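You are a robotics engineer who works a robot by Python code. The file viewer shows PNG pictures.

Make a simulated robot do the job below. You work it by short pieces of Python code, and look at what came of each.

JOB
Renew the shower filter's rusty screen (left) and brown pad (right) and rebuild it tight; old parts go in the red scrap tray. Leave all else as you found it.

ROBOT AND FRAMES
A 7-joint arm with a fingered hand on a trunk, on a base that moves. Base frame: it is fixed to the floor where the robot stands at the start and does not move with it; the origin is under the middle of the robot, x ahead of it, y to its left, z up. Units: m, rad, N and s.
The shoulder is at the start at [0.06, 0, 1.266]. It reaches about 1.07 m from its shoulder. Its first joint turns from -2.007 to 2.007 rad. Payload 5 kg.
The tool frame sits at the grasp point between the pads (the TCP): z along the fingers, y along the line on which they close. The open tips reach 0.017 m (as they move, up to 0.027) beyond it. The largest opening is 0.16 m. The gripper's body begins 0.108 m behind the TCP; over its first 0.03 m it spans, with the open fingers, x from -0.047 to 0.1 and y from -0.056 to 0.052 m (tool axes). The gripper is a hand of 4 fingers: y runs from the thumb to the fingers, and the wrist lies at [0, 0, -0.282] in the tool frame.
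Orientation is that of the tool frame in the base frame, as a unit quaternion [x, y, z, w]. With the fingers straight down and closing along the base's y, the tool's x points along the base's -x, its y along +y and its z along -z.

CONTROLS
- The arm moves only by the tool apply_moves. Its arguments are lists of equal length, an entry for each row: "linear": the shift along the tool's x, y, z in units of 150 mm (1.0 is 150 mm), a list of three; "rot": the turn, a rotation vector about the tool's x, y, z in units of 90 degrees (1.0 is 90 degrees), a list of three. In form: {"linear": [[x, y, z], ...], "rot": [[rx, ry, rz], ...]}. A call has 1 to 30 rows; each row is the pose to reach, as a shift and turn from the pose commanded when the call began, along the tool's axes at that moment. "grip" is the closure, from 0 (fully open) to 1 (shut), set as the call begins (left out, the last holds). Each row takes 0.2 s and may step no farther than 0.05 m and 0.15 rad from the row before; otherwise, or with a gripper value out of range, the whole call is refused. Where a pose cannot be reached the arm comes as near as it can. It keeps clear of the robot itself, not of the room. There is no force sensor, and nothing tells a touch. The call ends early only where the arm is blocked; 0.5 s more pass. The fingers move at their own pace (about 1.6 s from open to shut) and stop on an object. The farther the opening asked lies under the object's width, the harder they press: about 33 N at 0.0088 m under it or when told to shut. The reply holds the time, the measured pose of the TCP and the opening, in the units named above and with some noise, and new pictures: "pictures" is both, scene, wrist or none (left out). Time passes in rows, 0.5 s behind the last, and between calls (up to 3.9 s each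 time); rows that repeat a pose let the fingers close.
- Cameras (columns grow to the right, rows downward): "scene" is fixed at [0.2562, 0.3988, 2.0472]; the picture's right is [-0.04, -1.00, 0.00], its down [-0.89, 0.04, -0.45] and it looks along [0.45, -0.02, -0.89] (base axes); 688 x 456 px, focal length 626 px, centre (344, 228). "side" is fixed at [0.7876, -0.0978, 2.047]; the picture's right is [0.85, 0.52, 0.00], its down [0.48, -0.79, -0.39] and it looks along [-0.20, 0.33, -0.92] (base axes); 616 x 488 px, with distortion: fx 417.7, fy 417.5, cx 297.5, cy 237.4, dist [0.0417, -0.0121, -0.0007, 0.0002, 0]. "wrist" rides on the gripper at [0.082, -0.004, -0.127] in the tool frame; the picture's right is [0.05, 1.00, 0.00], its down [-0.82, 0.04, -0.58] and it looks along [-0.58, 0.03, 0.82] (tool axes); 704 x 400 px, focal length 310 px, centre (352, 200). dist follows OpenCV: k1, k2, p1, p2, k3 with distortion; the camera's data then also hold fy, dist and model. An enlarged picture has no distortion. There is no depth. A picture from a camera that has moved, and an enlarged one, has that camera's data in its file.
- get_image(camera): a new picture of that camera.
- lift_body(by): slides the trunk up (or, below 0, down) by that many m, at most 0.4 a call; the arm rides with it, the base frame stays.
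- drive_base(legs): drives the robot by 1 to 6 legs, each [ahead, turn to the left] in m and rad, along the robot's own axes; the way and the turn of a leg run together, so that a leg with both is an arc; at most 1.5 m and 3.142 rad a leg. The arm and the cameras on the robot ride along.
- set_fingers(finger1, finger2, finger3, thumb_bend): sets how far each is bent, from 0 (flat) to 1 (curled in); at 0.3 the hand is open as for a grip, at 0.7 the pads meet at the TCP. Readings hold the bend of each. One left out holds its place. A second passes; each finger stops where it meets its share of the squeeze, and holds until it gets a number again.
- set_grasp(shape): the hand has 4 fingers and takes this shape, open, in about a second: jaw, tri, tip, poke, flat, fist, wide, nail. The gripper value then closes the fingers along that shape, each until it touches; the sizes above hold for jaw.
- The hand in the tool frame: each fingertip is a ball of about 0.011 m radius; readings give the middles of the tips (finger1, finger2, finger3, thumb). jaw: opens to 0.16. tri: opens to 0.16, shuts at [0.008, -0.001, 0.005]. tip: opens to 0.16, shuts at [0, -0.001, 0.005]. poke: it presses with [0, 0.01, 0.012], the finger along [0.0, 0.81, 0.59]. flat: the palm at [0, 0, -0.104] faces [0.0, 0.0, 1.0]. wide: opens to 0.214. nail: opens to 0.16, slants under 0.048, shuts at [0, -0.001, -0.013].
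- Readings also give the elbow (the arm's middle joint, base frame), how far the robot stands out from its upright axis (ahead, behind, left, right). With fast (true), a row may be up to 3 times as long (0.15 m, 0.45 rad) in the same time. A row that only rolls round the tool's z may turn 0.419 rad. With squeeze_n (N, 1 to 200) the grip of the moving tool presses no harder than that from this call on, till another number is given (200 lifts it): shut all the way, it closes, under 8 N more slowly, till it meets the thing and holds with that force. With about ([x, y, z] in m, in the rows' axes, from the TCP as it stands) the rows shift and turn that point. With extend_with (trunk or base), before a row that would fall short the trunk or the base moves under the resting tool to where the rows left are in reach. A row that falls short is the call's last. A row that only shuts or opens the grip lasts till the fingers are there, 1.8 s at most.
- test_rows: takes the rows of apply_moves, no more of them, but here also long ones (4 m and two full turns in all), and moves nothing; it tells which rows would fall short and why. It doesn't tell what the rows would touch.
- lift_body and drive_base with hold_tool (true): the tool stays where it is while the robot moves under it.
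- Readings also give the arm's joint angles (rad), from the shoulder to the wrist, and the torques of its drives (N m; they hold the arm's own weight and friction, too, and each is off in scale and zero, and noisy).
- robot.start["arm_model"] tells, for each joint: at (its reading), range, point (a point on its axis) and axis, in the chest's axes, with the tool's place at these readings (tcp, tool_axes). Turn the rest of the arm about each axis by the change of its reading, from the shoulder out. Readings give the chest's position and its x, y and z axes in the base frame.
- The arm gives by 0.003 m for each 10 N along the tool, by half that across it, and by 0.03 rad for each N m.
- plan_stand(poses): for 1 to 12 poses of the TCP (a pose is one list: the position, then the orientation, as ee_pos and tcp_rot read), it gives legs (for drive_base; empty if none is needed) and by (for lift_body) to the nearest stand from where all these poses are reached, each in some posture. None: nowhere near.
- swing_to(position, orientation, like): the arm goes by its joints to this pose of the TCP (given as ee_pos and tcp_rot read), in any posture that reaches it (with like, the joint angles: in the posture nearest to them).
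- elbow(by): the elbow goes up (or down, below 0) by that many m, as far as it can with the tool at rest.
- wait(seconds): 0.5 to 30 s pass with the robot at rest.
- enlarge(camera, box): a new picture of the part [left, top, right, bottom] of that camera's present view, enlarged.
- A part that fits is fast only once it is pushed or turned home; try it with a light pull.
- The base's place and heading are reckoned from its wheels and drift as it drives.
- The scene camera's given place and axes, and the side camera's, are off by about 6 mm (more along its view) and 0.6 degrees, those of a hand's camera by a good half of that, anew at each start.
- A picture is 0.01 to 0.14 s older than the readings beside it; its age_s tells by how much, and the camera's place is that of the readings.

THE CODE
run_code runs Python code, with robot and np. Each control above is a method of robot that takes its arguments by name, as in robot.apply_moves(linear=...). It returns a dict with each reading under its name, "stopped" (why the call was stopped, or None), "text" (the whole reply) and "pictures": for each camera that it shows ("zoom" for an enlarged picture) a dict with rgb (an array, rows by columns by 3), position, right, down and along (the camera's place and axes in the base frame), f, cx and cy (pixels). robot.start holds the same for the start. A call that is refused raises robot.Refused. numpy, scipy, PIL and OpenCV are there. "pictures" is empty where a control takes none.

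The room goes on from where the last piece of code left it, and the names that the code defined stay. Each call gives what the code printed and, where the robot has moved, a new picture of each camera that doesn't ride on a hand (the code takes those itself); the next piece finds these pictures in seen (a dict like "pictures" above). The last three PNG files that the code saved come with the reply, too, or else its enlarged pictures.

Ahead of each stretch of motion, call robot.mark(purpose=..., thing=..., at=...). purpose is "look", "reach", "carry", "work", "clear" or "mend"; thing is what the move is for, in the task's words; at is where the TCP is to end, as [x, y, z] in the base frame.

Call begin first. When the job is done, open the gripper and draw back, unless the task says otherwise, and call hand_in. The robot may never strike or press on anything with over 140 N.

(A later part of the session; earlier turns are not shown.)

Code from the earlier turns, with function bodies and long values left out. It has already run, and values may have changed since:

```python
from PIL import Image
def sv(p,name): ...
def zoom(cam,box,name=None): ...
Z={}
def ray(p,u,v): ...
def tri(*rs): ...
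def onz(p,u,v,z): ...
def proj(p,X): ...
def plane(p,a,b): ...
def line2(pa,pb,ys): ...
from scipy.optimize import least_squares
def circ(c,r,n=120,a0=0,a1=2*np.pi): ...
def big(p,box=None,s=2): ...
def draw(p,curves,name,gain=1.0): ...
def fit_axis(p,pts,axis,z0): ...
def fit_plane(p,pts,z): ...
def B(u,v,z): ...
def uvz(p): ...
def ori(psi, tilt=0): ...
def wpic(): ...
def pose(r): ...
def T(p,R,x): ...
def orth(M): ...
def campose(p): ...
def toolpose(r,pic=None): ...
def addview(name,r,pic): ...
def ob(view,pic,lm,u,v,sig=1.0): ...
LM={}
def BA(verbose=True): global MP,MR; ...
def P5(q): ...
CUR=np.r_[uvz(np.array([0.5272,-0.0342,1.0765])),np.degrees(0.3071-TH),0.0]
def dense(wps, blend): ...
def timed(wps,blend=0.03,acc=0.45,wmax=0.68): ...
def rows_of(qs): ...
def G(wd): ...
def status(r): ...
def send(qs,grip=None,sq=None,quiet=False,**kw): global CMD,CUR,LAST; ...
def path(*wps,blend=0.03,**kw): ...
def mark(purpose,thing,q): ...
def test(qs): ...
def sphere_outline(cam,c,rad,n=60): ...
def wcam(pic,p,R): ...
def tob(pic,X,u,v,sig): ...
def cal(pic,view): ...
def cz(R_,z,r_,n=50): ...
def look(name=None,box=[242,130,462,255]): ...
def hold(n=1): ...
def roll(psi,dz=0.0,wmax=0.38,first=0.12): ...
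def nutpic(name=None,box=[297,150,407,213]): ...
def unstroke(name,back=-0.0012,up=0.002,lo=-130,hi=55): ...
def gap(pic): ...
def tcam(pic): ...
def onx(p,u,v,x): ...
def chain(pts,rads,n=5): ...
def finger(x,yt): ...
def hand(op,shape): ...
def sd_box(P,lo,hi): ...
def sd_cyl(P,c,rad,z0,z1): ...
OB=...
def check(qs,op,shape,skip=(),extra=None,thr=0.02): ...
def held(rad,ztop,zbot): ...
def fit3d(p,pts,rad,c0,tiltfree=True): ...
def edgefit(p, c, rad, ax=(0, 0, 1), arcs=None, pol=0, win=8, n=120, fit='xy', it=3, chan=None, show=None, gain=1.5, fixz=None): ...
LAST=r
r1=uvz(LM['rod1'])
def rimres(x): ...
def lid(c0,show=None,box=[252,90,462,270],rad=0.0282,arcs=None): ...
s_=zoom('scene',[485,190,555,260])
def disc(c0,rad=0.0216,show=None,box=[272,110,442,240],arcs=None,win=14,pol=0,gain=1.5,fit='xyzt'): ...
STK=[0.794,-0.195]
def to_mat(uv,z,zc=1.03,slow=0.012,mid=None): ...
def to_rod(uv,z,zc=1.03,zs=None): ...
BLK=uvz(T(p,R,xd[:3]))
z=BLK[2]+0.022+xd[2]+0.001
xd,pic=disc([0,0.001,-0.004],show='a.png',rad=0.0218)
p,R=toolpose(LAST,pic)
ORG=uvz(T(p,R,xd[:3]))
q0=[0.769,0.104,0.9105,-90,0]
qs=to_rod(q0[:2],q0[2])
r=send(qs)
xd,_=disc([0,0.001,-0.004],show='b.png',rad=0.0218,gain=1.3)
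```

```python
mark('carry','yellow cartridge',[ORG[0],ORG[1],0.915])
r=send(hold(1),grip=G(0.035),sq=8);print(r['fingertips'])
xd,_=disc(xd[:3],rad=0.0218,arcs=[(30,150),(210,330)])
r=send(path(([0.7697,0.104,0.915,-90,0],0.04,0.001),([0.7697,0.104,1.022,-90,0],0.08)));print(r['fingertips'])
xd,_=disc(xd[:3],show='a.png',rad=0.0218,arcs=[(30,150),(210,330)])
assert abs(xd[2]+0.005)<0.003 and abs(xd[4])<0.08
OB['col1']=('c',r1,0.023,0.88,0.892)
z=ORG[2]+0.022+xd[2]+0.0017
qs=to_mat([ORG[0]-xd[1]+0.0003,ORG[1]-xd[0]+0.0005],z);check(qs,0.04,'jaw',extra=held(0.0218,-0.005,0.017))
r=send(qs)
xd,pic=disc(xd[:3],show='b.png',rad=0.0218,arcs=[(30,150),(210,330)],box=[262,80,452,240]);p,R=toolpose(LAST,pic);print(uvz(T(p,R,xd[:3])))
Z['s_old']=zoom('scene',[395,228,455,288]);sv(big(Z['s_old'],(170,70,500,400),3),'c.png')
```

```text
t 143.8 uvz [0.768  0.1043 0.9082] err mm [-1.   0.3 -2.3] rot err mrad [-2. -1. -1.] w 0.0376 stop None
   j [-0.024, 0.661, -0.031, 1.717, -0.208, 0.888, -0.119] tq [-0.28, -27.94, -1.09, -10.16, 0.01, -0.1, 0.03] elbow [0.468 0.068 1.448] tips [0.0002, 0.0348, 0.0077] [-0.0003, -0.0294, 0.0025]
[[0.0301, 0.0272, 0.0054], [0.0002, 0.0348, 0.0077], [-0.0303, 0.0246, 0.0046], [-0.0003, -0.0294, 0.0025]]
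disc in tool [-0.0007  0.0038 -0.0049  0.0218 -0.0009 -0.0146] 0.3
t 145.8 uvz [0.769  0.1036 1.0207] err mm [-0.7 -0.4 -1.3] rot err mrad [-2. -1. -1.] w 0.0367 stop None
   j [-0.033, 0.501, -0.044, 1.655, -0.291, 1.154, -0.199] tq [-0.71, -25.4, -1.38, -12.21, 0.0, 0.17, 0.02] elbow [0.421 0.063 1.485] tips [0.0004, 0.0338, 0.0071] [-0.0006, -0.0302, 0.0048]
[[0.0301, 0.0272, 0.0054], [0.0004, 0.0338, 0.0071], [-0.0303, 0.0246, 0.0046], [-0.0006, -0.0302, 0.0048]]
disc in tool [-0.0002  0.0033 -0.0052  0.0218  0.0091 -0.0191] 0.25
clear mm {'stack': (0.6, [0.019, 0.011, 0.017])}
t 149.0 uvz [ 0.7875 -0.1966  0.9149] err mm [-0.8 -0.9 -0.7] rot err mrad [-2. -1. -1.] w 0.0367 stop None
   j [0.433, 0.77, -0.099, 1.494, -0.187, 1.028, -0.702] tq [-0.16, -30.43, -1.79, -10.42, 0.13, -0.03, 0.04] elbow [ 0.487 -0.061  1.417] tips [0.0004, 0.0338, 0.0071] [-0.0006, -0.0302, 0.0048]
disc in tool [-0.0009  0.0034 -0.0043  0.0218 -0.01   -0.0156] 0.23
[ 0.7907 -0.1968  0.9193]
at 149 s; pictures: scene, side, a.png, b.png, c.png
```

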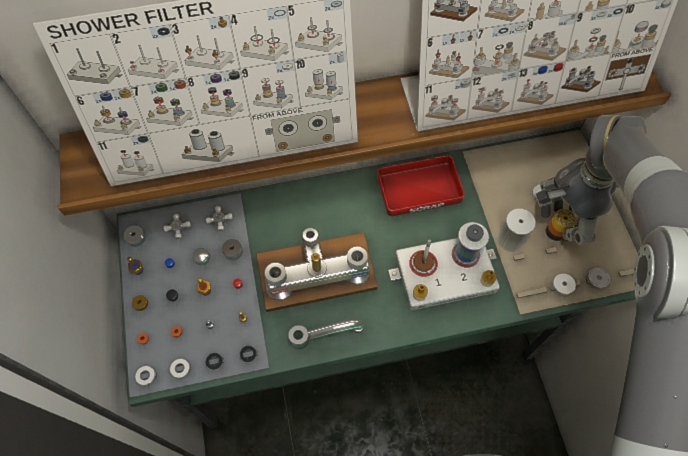

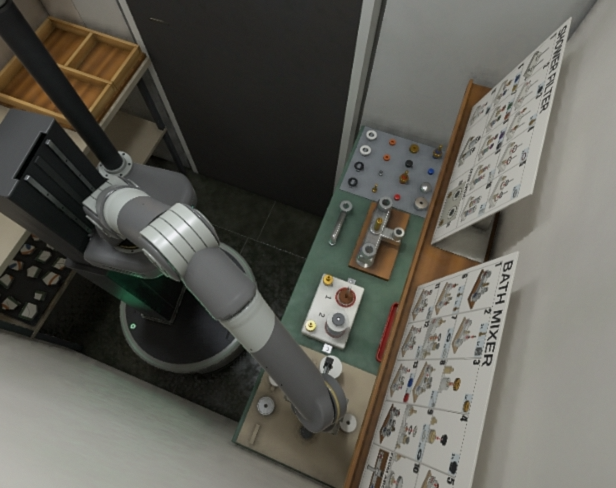

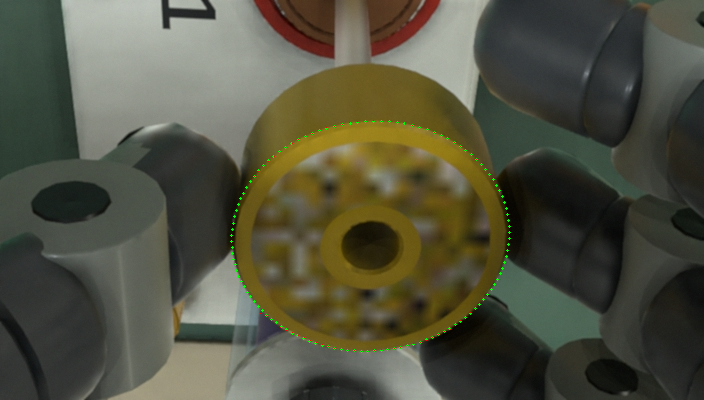

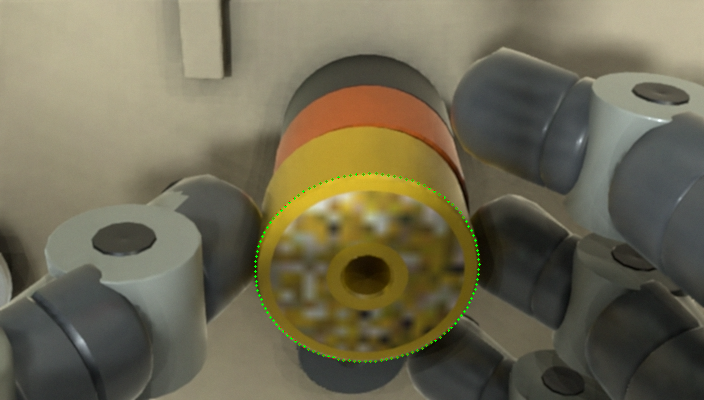

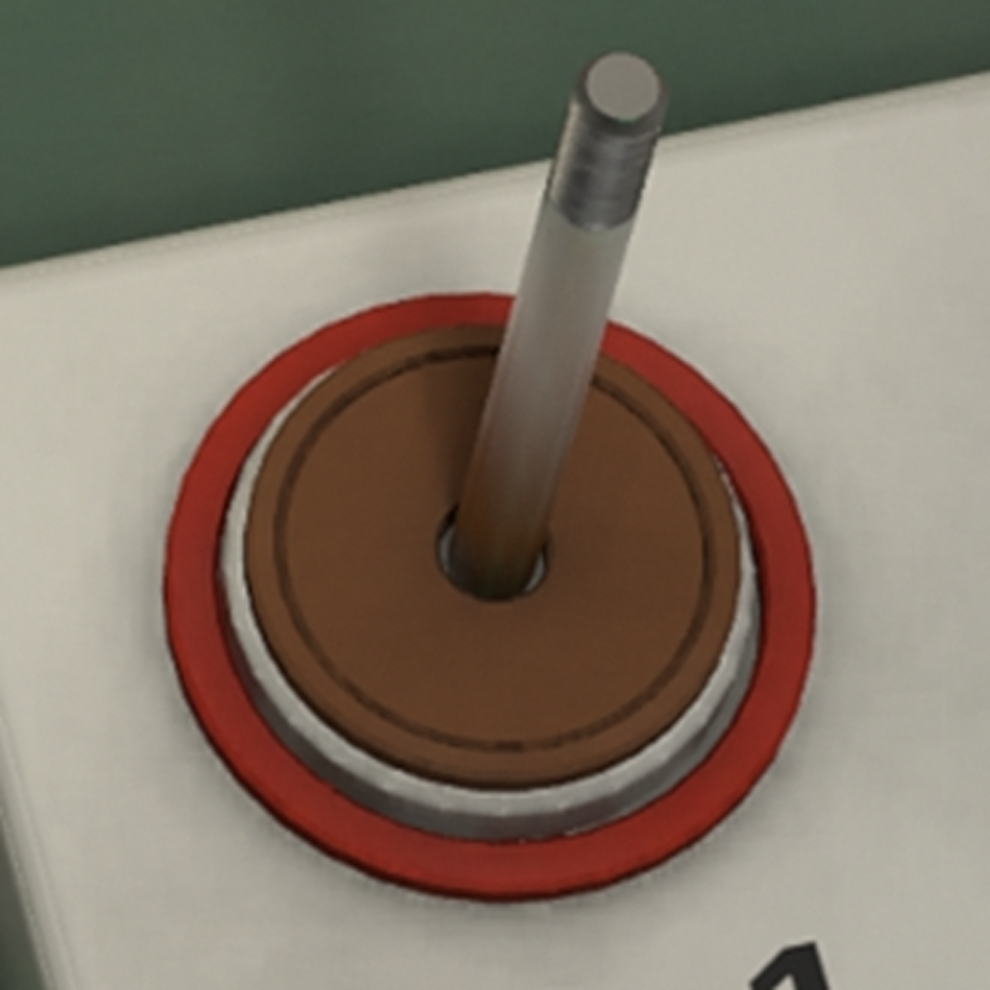

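```python
Z['d_old']=zoom('side',[318,272,378,322])
mark('clear','yellow cartridge',[ORG[0],ORG[1],0.96])
r=send(hold(1),grip=G(0.058))
xd,pic=disc([0,0.002,-0.004],rad=0.0218);p,R=toolpose(LAST,pic);YEL=uvz(T(p,R,xd[:3]));print('yellow at',YEL)
OB['stack']=('c',YEL,0.0225,0.85,0.92)
hov=[0.7704,0.1038,1.025,-90,0]
qs=path(([CUR[0],CUR[1],0.96,-90,0],0.12,0.015),([0.78,-0.18,1.03,-90,0],0.2,0.04),([0.7704,0.07,1.03,-90,0],0.2,0.022),(hov,0.12));check(qs,0.058,'jaw')
mark('reach','rusty screen',[0.7704,0.1038,0.9])
r=send(qs)
r=robot.set_grasp(shape='nail');LAST=r;print(r['text'])
w=wpic();sv(w,'a.png')
sv(big(Z['d_old'],(130,70,430,370),3),'b.png')
```

```text
t 150.4 uvz [ 0.7875 -0.1965  0.9147] err mm [-0.8 -0.8 -0.9] rot err mrad [-2. -1. -1.] w 0.0576 stop None
   j [0.433, 0.77, -0.099, 1.494, -0.187, 1.028, -0.702] tq [-0.41, -29.84, -1.26, -10.65, 0.03, -0.02, -0.05] elbow [ 0.487 -0.061  1.417] tips [0.0004, 0.0401, 0.0072] [-0.0004, -0.0414, 0.0039]
disc in tool [-0.0008  0.0033 -0.0044  0.0218 -0.0063  0.0001] 0.26
yellow at [ 0.7907 -0.1966  0.9192]
clear mm {'stack': (4.1, [0.0, 0.04, 0.007])}
t 153.5 uvz [0.7691 0.1052 1.0238] err mm [-1.3  1.4 -1.2] rot err mrad [-4. -1. -1.] w 0.058 stop None
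   j [-0.037, 0.499, -0.047, 1.649, -0.295, 1.164, -0.202] tq [-0.17, -26.18, -0.84, -11.92, 0.09, -0.07, -0.03] elbow [0.421 0.062 1.488] tips [0.0004, 0.0401, 0.0072] [-0.0004, -0.0414, 0.0039]
time_s: 154.4
ee_pos: [0.7398, 0.2358, 1.024]
tcp_rot: [0.644, 0.765, 0.0, 0.001]
grip_width: 0.1592
shape: nail
bend: [0.03, 0.31, 0.04, 0.3]
fingertips: [[0.0303, 0.1216, -0.0135], [0.0007, 0.0891, 0.0068], [-0.0297, 0.1217, -0.0126], [0.0005, -0.0901, 0.0044]]
joint angles: [-0.035, 0.499, -0.047, 1.651, -0.293, 1.164, -0.202]
joint torques: [-0.69, -26.2, -0.69, -11.2, -0.01, 0.0, -0.05]
elbow: [0.4044, 0.1333, 1.4876]
trunk travel left (down, up): [-0.775, 0.215]
robot x, y, heading: [0.1388, 0.0467, 0.302]
stands out: [0.773, 0.302, 0.345, 0.345]
chest position: [0.1379, 0.0441, 1.1649]
chest axes: [[0.9533, 0.3021, -0.0001], [-0.3021, 0.9533, -0.0001], [0.0, 0.0001, 1.0]]
at 154 s; pictures: scene, side, a.png, b.png
```

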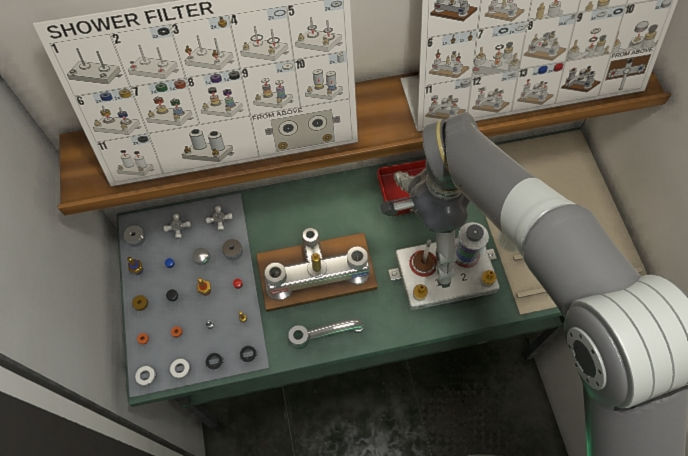

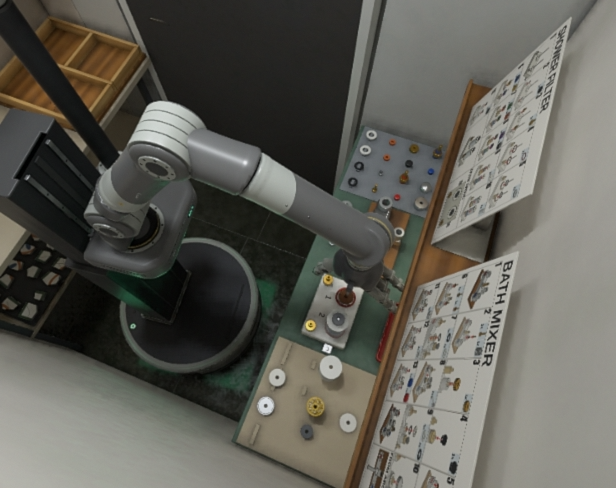

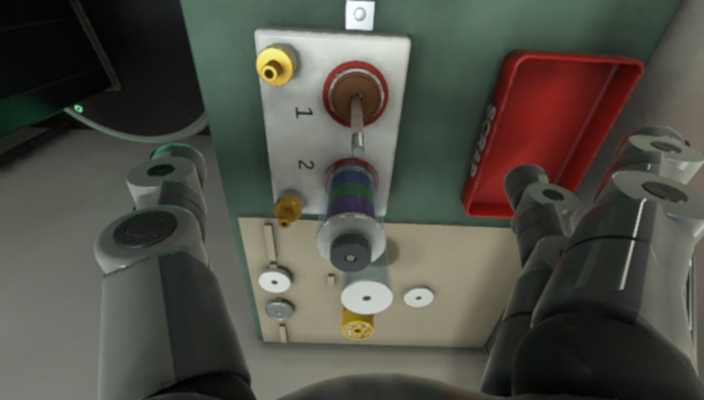

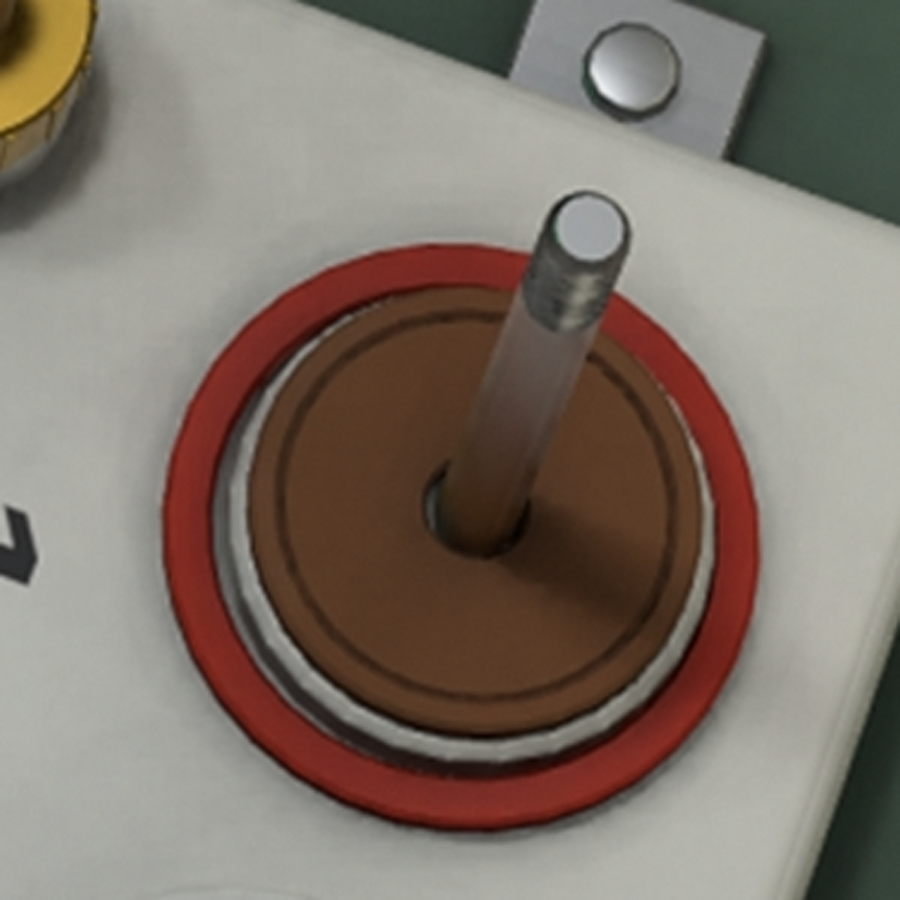

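```python
q0=[0.7704,0.1038,0.935,-75,0]
qs=path((q0,0.08));check(qs,0.05,'tip')
r=send(qs+[qs[-1]],grip=G(0.047));print(r['fingertips'],r['bend'])
pic=zoom('wrist',[222,85,482,233]);Image.fromarray(np.clip(big(pic)['rgb']*1.5,0,255).astype(np.uint8)).save('a.png');Z['nail47']=pic
s_=zoom('scene',[385,215,470,300]);Image.fromarray(np.clip(big(s_,(100,0,600,456),2)['rgb']*1.6,0,255).astype(np.uint8)).save('b.png')
s_=zoom('side',[305,258,390,330]);Image.fromarray(np.clip(big(s_,None,2)['rgb']*1.6,0,255).astype(np.uint8)).save('c.png')
```

```text
clear mm {}
Traceback (most recent call last):
  File "code63", line 3, in <module>
    r=send(qs+[qs[-1]],grip=G(0.047));print(r['fingertips'],r['bend'])
  File "code20", line 54, in send
    r=robot.apply_moves(**a);LAST=r
Refused: row 1 steps farther than a row can; nothing moved
at 154 s; pictures: scene, side
```

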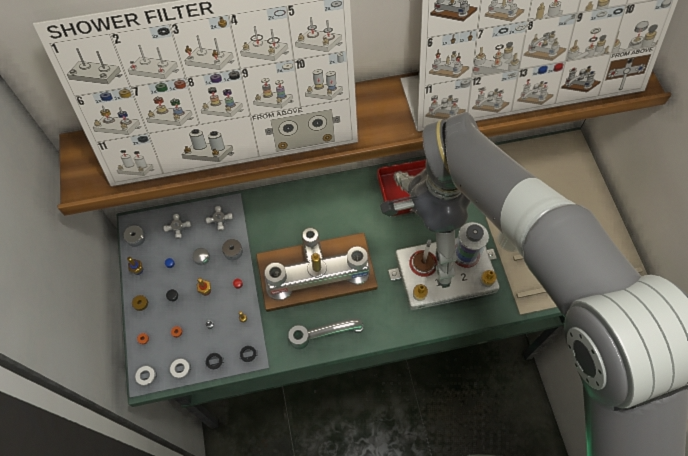

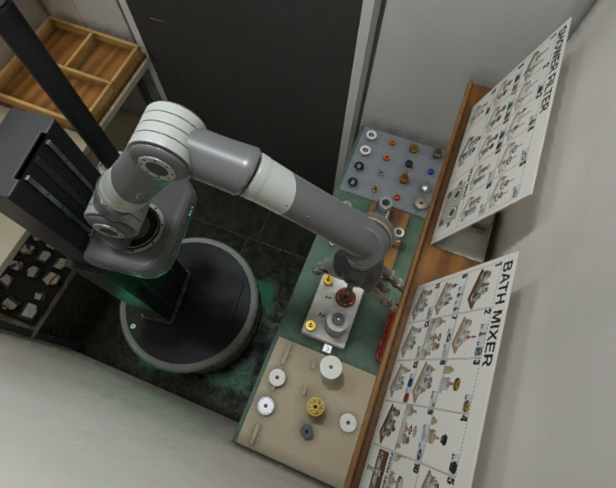

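```python
_send=send
def send(qs,*a,**k):
    A=np.array([CUR]+list(qs));d=np.diff(A,axis=0)
    assert A.shape[1]==5 and np.linalg.norm(d[:,:3],axis=1).max()<0.05 and A[:,2].min()>0.855 and A[:,0].max()<0.96
    return _send(qs,*a,**k)
_path=path
def path(*a,**k): return list(_path(*a,**k))
qs=path((q0,0.07))
r=send(qs,grip=G(0.047));print(r['fingertips'],r['bend'])
pic=zoom('wrist',[222,85,482,233]);Image.fromarray(np.clip(big(pic)['rgb']*1.5,0,255).astype(np.uint8)).save('a.png');Z['nail47']=pic
s_=zoom('scene',[385,215,470,300]);Image.fromarray(np.clip(big(s_,(100,0,600,456),2)['rgb']*1.6,0,255).astype(np.uint8)).save('b.png')
s_=zoom('side',[305,258,390,330]);Image.fromarray(np.clip(big(s_,None,2)['rgb']*1.6,0,255).astype(np.uint8)).save('c.png')
```

```text
t 156.5 uvz [0.7699 0.1048 0.9344] err mm [-0.5  1.  -0.6] rot err mrad [3. 3. 0.] w 0.0525 stop None
   j [0.016, 0.625, 0.017, 1.702, -0.265, 0.953, -0.374] tq [-0.83, -27.49, -0.93, -10.12, 0.13, -0.11, 0.01] elbow [0.461 0.058 1.454] tips [0.0001, 0.0337, -0.0104] [-0.0004, -0.0369, -0.0104]
[[0.0295, 0.122, -0.0106], [0.0001, 0.0337, -0.0104], [-0.0298, 0.125, -0.0146], [-0.0004, -0.0369, -0.0104]] [0.04, 0.62, 0.02, 0.95]
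at 156 s; pictures: scene, side, a.png, b.png, c.png
```

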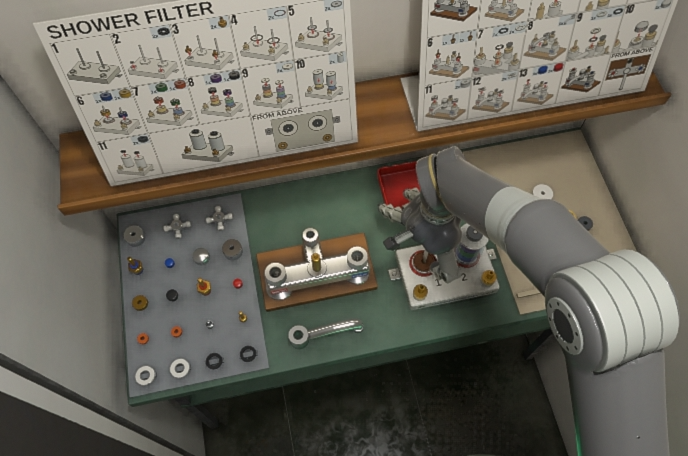

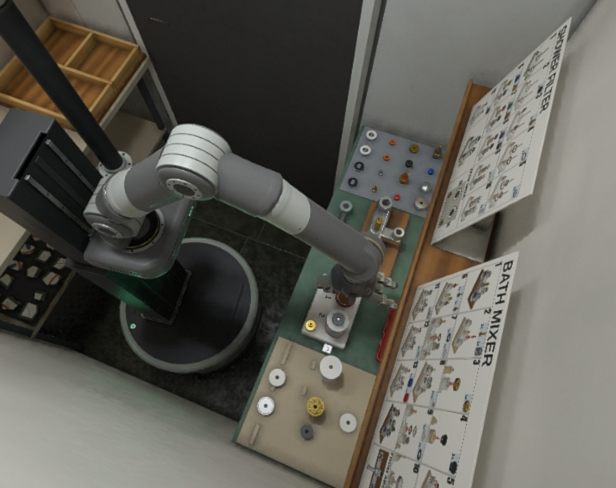

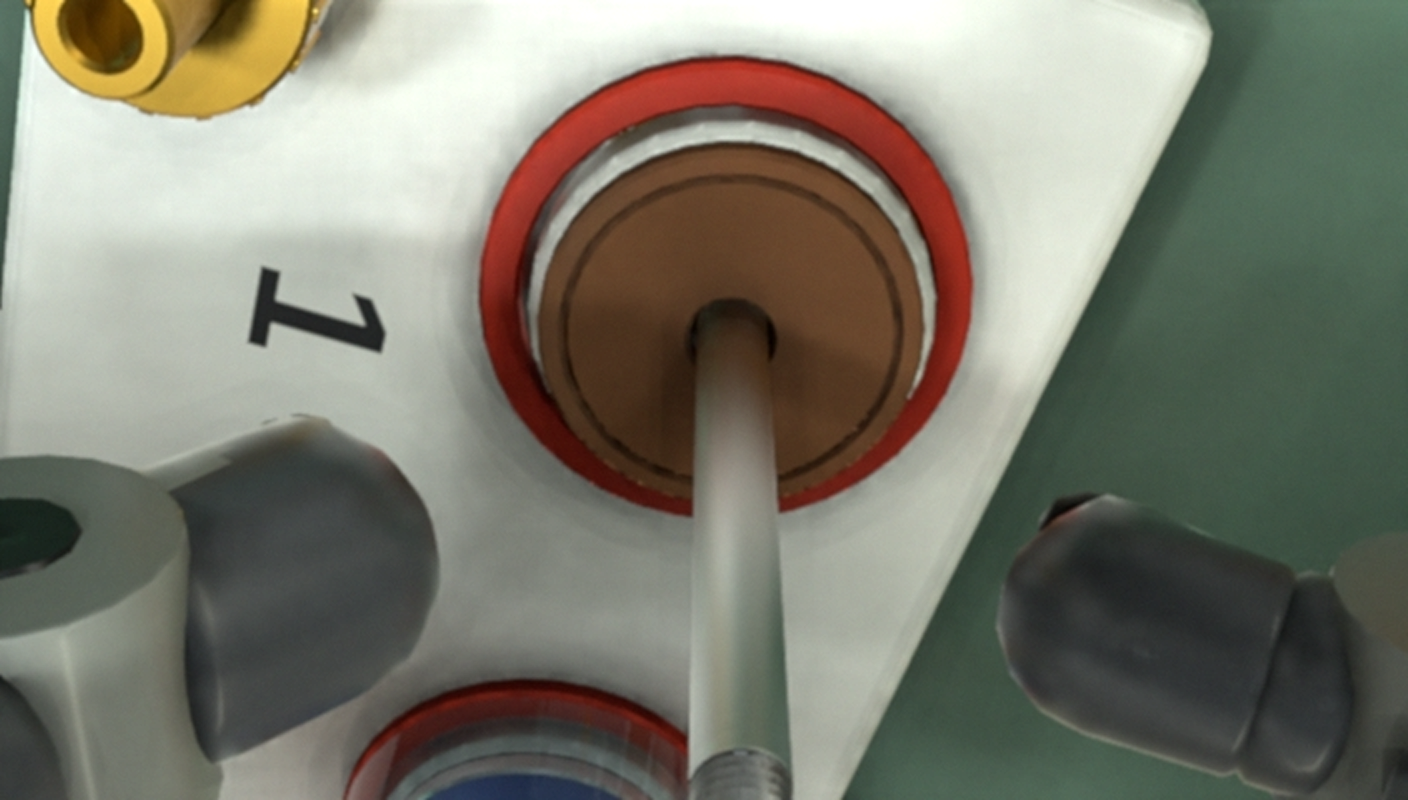

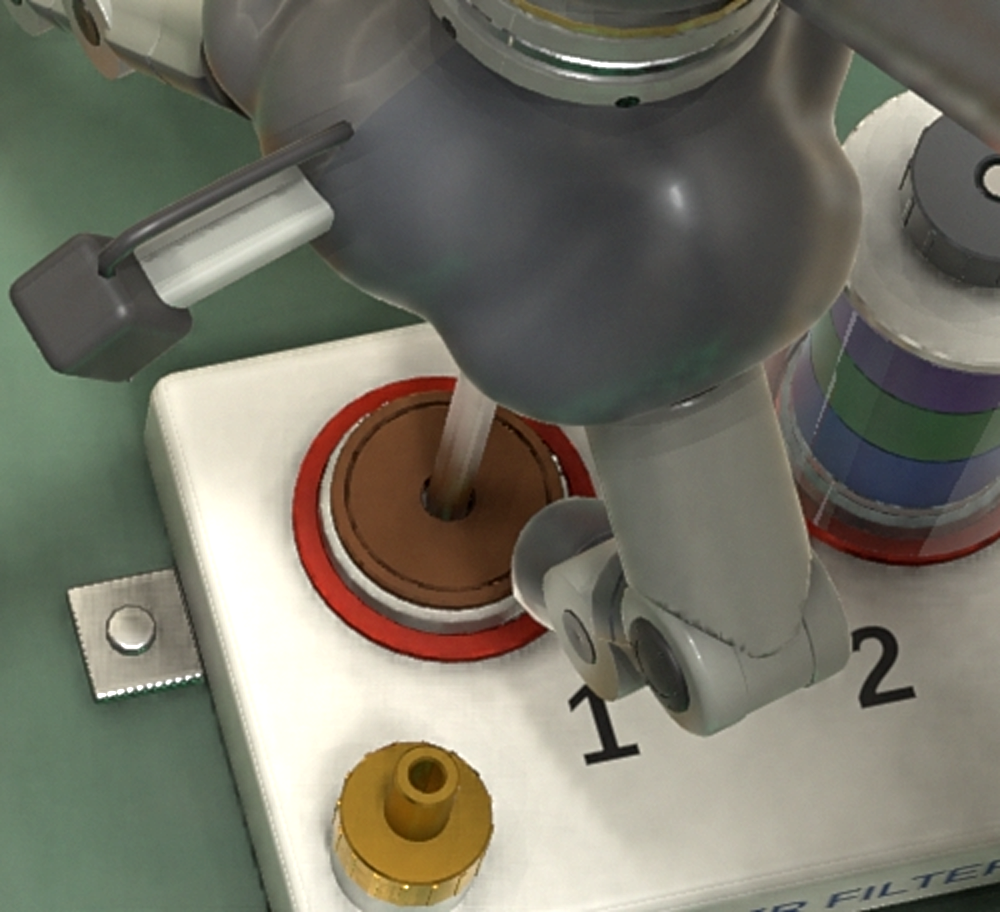

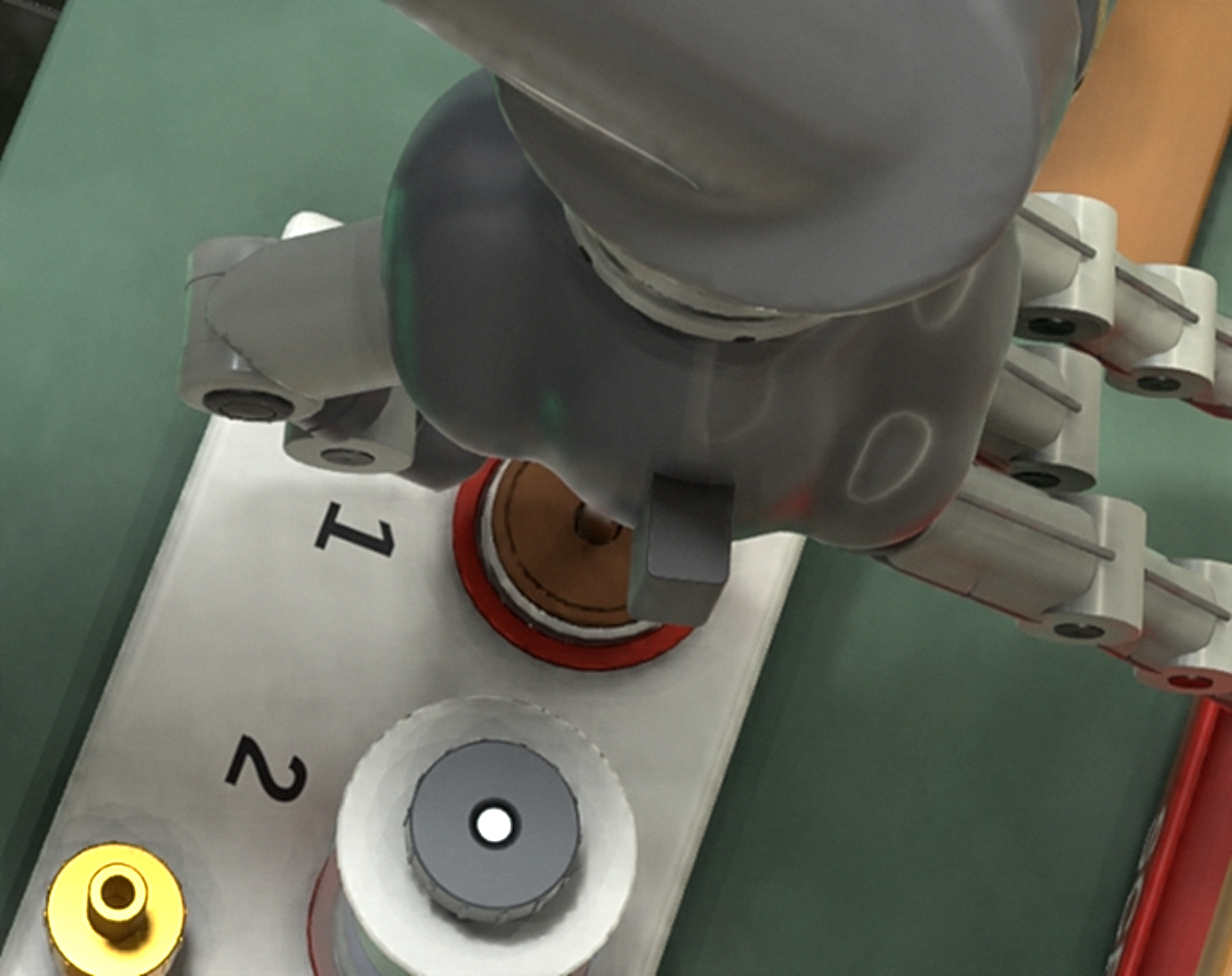

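```python
p,R=toolpose(LAST,Z['nail47']);wc=wcam(big(Z['nail47']),p,R);tc=tcam(big(Z['nail47']))
sc=cal(big(Z['s_old'],(170,70,500,400),3),'scene');dc=cal(big(Z['d_old'],(130,70,430,370),3),'side')
def multi(sets,c0,r0):
    def res(x):
        return np.concatenate([[(np.linalg.norm(onz(P_,u,v,x[2])[:2]-x[:2])-x[3])*1000 for u,v in pts] for P_,pts in sets])
    s=least_squares(res,[*c0,r0],x_scale=0.001);return np.r_[uvz(s.x[:3]),s.x[3]],round(float(np.abs(s.fun).max()),2)
c0=[*LM['rod1'][:2],0.89]
print('groove',multi([(sc,[(283,530),(450,351),(707,545),(510,746),(345,685),(345,400),(660,430),(650,690)]),(dc,[(281,500),(460,316),(672,510),(480,697),(335,640),(335,372),(625,645)]),(wc,[(566,320),(730,178),(899,330),(610,445),(615,220),(850,222),(855,440)])],c0,0.019))
print('screen top outer',multi([(sc,[(450,324),(320,385),(690,420),(740,545)]),(dc,[(460,288),(640,370),(702,510)]),(wc,[(620,478),(850,470),(560,410),(905,400)])],c0,0.0215))
print('screen bottom outer',multi([(sc,[(500,792),(300,695),(680,720),(246,570)]),(dc,[(480,738),(300,660),(250,520),(640,675)]),(wc,[(730,141),(600,190),(860,190),(548,270),(912,270)])],c0,0.0218))
print('boss top outer',multi([(sc,[(500,812),(290,720),(690,730),(226,570)]),(dc,[(480,760),(290,680),(230,520),(650,690)]),(wc,[(730,121),(590,172),(870,172),(530,290),(935,290)])],c0,0.0235))
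print('oring inner top',multi([(sc,[(500,843),(290,755),(700,760),(218,570),(762,600)]),(dc,[(470,778),(280,700),(211,520),(450,285),(300,345)]),(wc,[(730,105),(580,165),(880,168),(518,290)])],c0,0.024))
for xx in (0.0,0.003,0.006): print('finger nail',xx,onx(tc,1042,528,xx),onx(tc,1062,497,xx),'thumb nail',onx(tc,300,414,xx))
x,e=edgefit(tc,R.inv().apply(np.array([*LM['rod1'][:2],0.8915])-p),0.0191,fit='xy',win=8);print(x,e)
```

```text
groove (array([0.7705, 0.1037, 0.8915, 0.019 ]), 0.64)
screen top outer (array([0.7704, 0.1037, 0.8927, 0.0214]), 0.37)
screen bottom outer (array([0.7705, 0.1035, 0.8869, 0.0216]), 0.34)
boss top outer (array([0.7707, 0.1036, 0.8859, 0.0234]), 0.43)
oring inner top (array([0.77  , 0.1033, 0.8827, 0.0243]), 0.57)
finger nail 0.0 [0.     0.0298 0.0033] [0.     0.0327 0.0091] thumb nail [ 0.     -0.0427  0.0184]
finger nail 0.003 [ 0.003   0.0285 -0.0015] [0.003  0.0313 0.0041] thumb nail [ 0.003  -0.0414  0.013 ]
finger nail 0.006 [ 0.006   0.0272 -0.0063] [ 0.006   0.0299 -0.0009] thumb nail [ 0.006  -0.0401  0.0077]
[-0.0008  0.0012  0.0424  0.0191  0.      0.    ] 1.8464739459319626
at 156 s; pictures: none, as the robot has not moved
```

```python
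q0=[0.7712,0.1035,0.8915,-75,0]
r=send(path(([0.7712,0.1035,0.90,-75,0],0.06,0.001),(q0,0.03)));print(r['fingertips'],r['bend'])
def shot(name,box=[242,115,462,240],gain=1.5,s=2):
    pic=zoom('wrist',box);Image.fromarray(np.clip(big(pic,None,s)['rgb']*float(gain),0,255).astype(np.uint8)).save(name);return pic
pic=shot('a.png')
xd,_=disc([0,0,-0.001],rad=0.0191,show='b.png',win=8,arcs=[(20,160),(200,250),(290,340)],fit='xyz')
```

```text
t 157.9 uvz [0.7707 0.1044 0.8898] err mm [-0.5  0.9 -1.7] rot err mrad [1. 1. 0.] w 0.0481 stop None
   j [0.017, 0.7, 0.019, 1.705, -0.241, 0.859, -0.344] tq [-0.59, -28.08, -0.43, -9.36, 0.14, -0.11, -0.05] elbow [0.481 0.064 1.436] tips [-0.0002, 0.0338, -0.0121] [0.0004, -0.0356, -0.0142]
[[0.0299, 0.1253, -0.0145], [-0.0002, 0.0338, -0.0121], [-0.0299, 0.1228, -0.0134], [0.0004, -0.0356, -0.0142]] [0.02, 0.62, 0.02, 0.46]
disc in tool [-0.0004 -0.0002 -0.0004  0.0191  0.      0.    ] 0.5
at 158 s; pictures: scene, side, a.png, b.png
```

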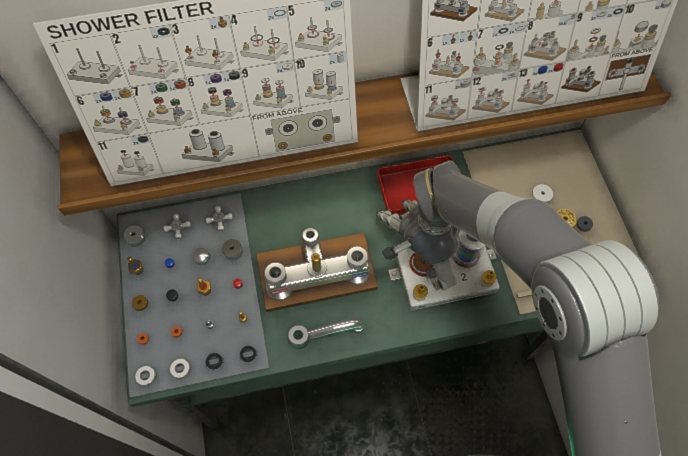

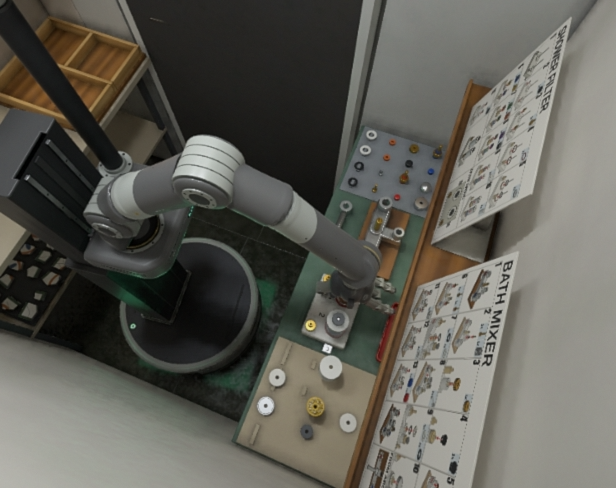

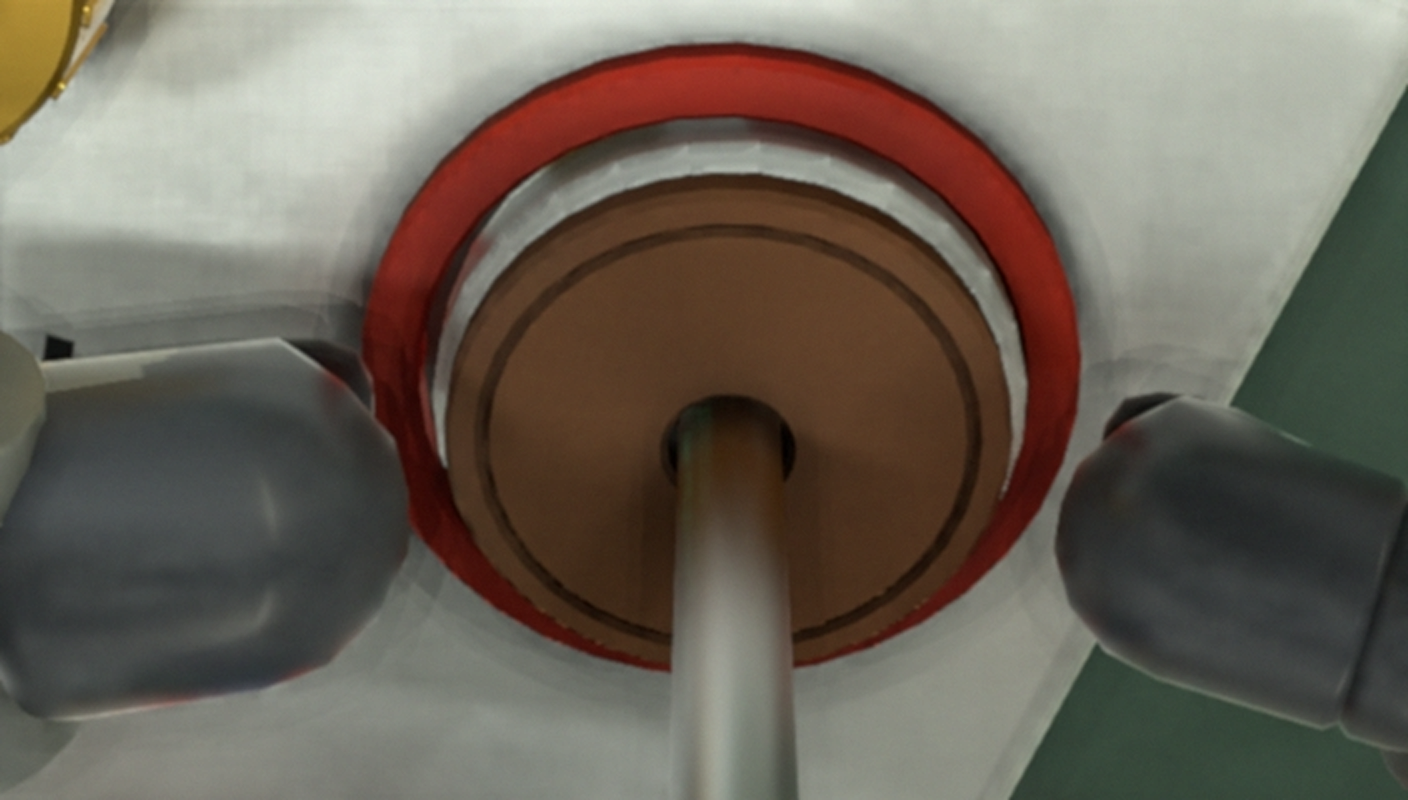

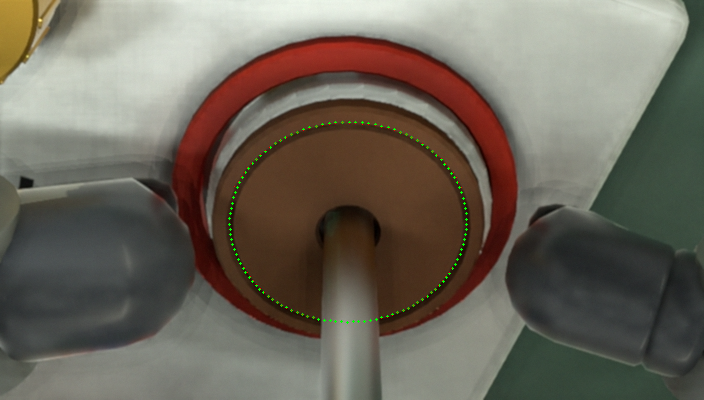

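```python
tc=tcam(big(pic))
for xx in (0.004,0.006,0.008): print(xx,'finger nail',onx(tc,1104,438,xx),onx(tc,1140,397,xx),'thumb nail',onx(tc,320,342,xx),onx(tc,360,360,xx))
q0=[0.7712,0.1035,0.8897,-75,0]
r=send([np.array(q0)])
mark('work','rusty screen',q0)
r=send(hold(2),grip=1.0,sq=5);print(r['fingertips'],r['bend'])
pic=shot('a.png')
```

```text
0.004 finger nail [ 0.004   0.0279 -0.0038] [0.004  0.0318 0.0024] thumb nail [ 0.004  -0.0324  0.005 ] [ 0.004  -0.0289  0.0026]
0.006 finger nail [ 0.006   0.0271 -0.007 ] [ 0.006   0.0308 -0.0009] thumb nail [ 0.006  -0.0317  0.0016] [ 0.006  -0.0284 -0.0008]
0.008 finger nail [ 0.008   0.0262 -0.0102] [ 0.008   0.0299 -0.0043] thumb nail [ 0.008  -0.0311 -0.0018] [ 0.008  -0.0278 -0.0041]
t 158.4 uvz [0.7703 0.1033 0.8884] err mm [-0.9 -0.2 -1.3] rot err mrad [3. 0. 0.] w 0.0481 stop None
   j [0.019, 0.702, 0.019, 1.707, -0.239, 0.855, -0.344] tq [0.1, -27.76, 0.04, -9.51, 0.12, -0.1, -0.09] elbow [0.479 0.064 1.436] tips [-0.0002, 0.0338, -0.0121] [0.0004, -0.0356, -0.0142]
t 160.1 uvz [0.7704 0.1033 0.8885] err mm [-0.8 -0.2 -1.2] rot err mrad [3. 0. 0.] w 0.0332 stop None
   j [0.019, 0.702, 0.019, 1.707, -0.239, 0.855, -0.344] tq [-0.16, -28.02, -0.7, -9.26, 0.08, 0.12, -0.09] elbow [0.479 0.064 1.436] tips [0.0002, 0.0269, -0.0126] [0.0003, -0.0314, -0.0145]
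[[0.0303, 0.1067, -0.0017], [0.0002, 0.0269, -0.0126], [-0.0299, 0.1101, -0.0039], [0.0003, -0.0314, -0.0145]] [0.17, 0.67, 0.14, 0.51]
at 160 s; pictures: scene, side, a.png
```

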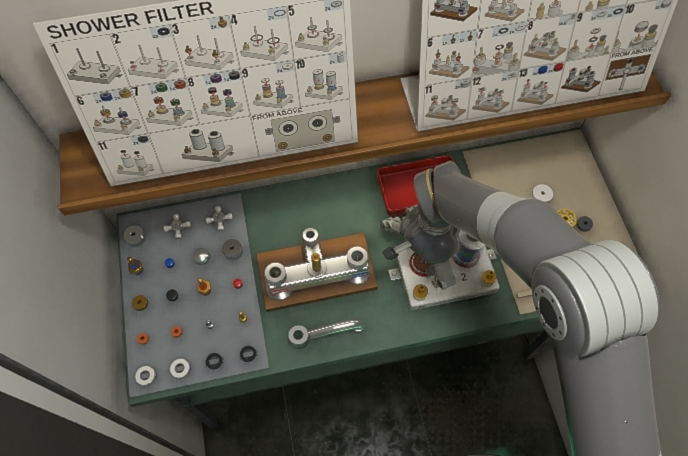

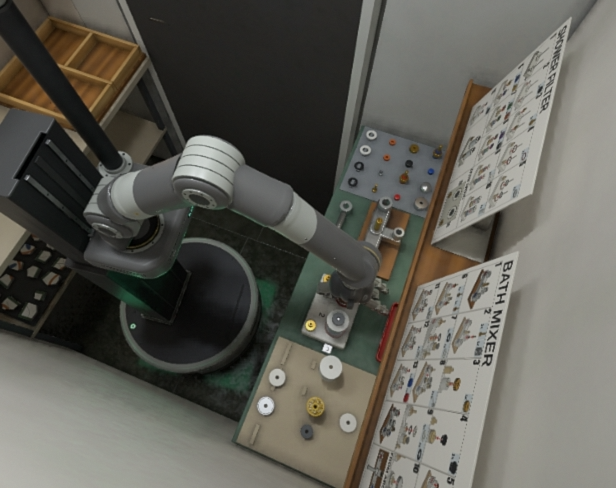

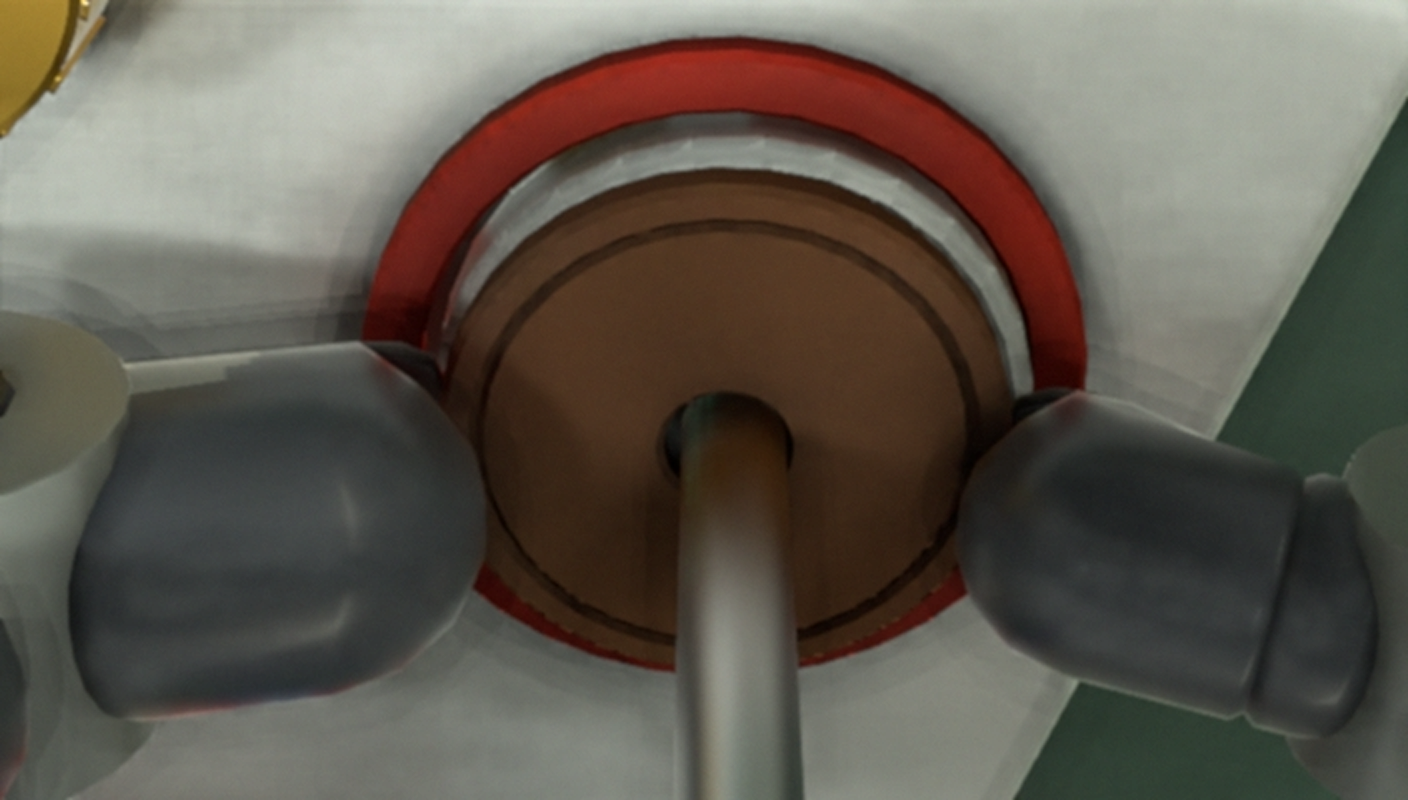

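```python
mark('carry','rusty screen',[0.7704,0.1038,1.01])
r=send([CUR+np.array([-0.0002,0,z_,0,0]) for z_ in (0.002,0.006,0.012,0.019,0.023)]);print(r['fingertips'],r['bend'])
pic=shot('a.png')
xd,_=disc([0,0,-0.002],rad=0.0191,show='b.png',win=8,arcs=[(30,150),(210,250),(290,330)])
```

```text
t 161.5 uvz [0.7708 0.1033 0.9109] err mm [-0.2 -0.2 -1.8] rot err mrad [3. 0. 0.] w 0.0332 stop None
   j [0.017, 0.661, 0.017, 1.705, -0.251, 0.902, -0.36] tq [-0.82, -27.21, -0.34, -9.34, 0.12, 0.47, -0.05] elbow [0.47  0.058 1.448] tips [0.0002, 0.0269, -0.0126] [0.0003, -0.0314, -0.0145]
[[0.0299, 0.1, 0.0022], [0.0002, 0.0269, -0.0126], [-0.03, 0.0998, 0.0026], [0.0003, -0.0314, -0.0145]] [0.23, 0.67, 0.22, 0.51]
disc in tool [ 0.0013 -0.0005 -0.0027  0.0191  0.0181 -0.0041] 0.24
at 161 s; pictures: scene, side, a.png, b.png
```

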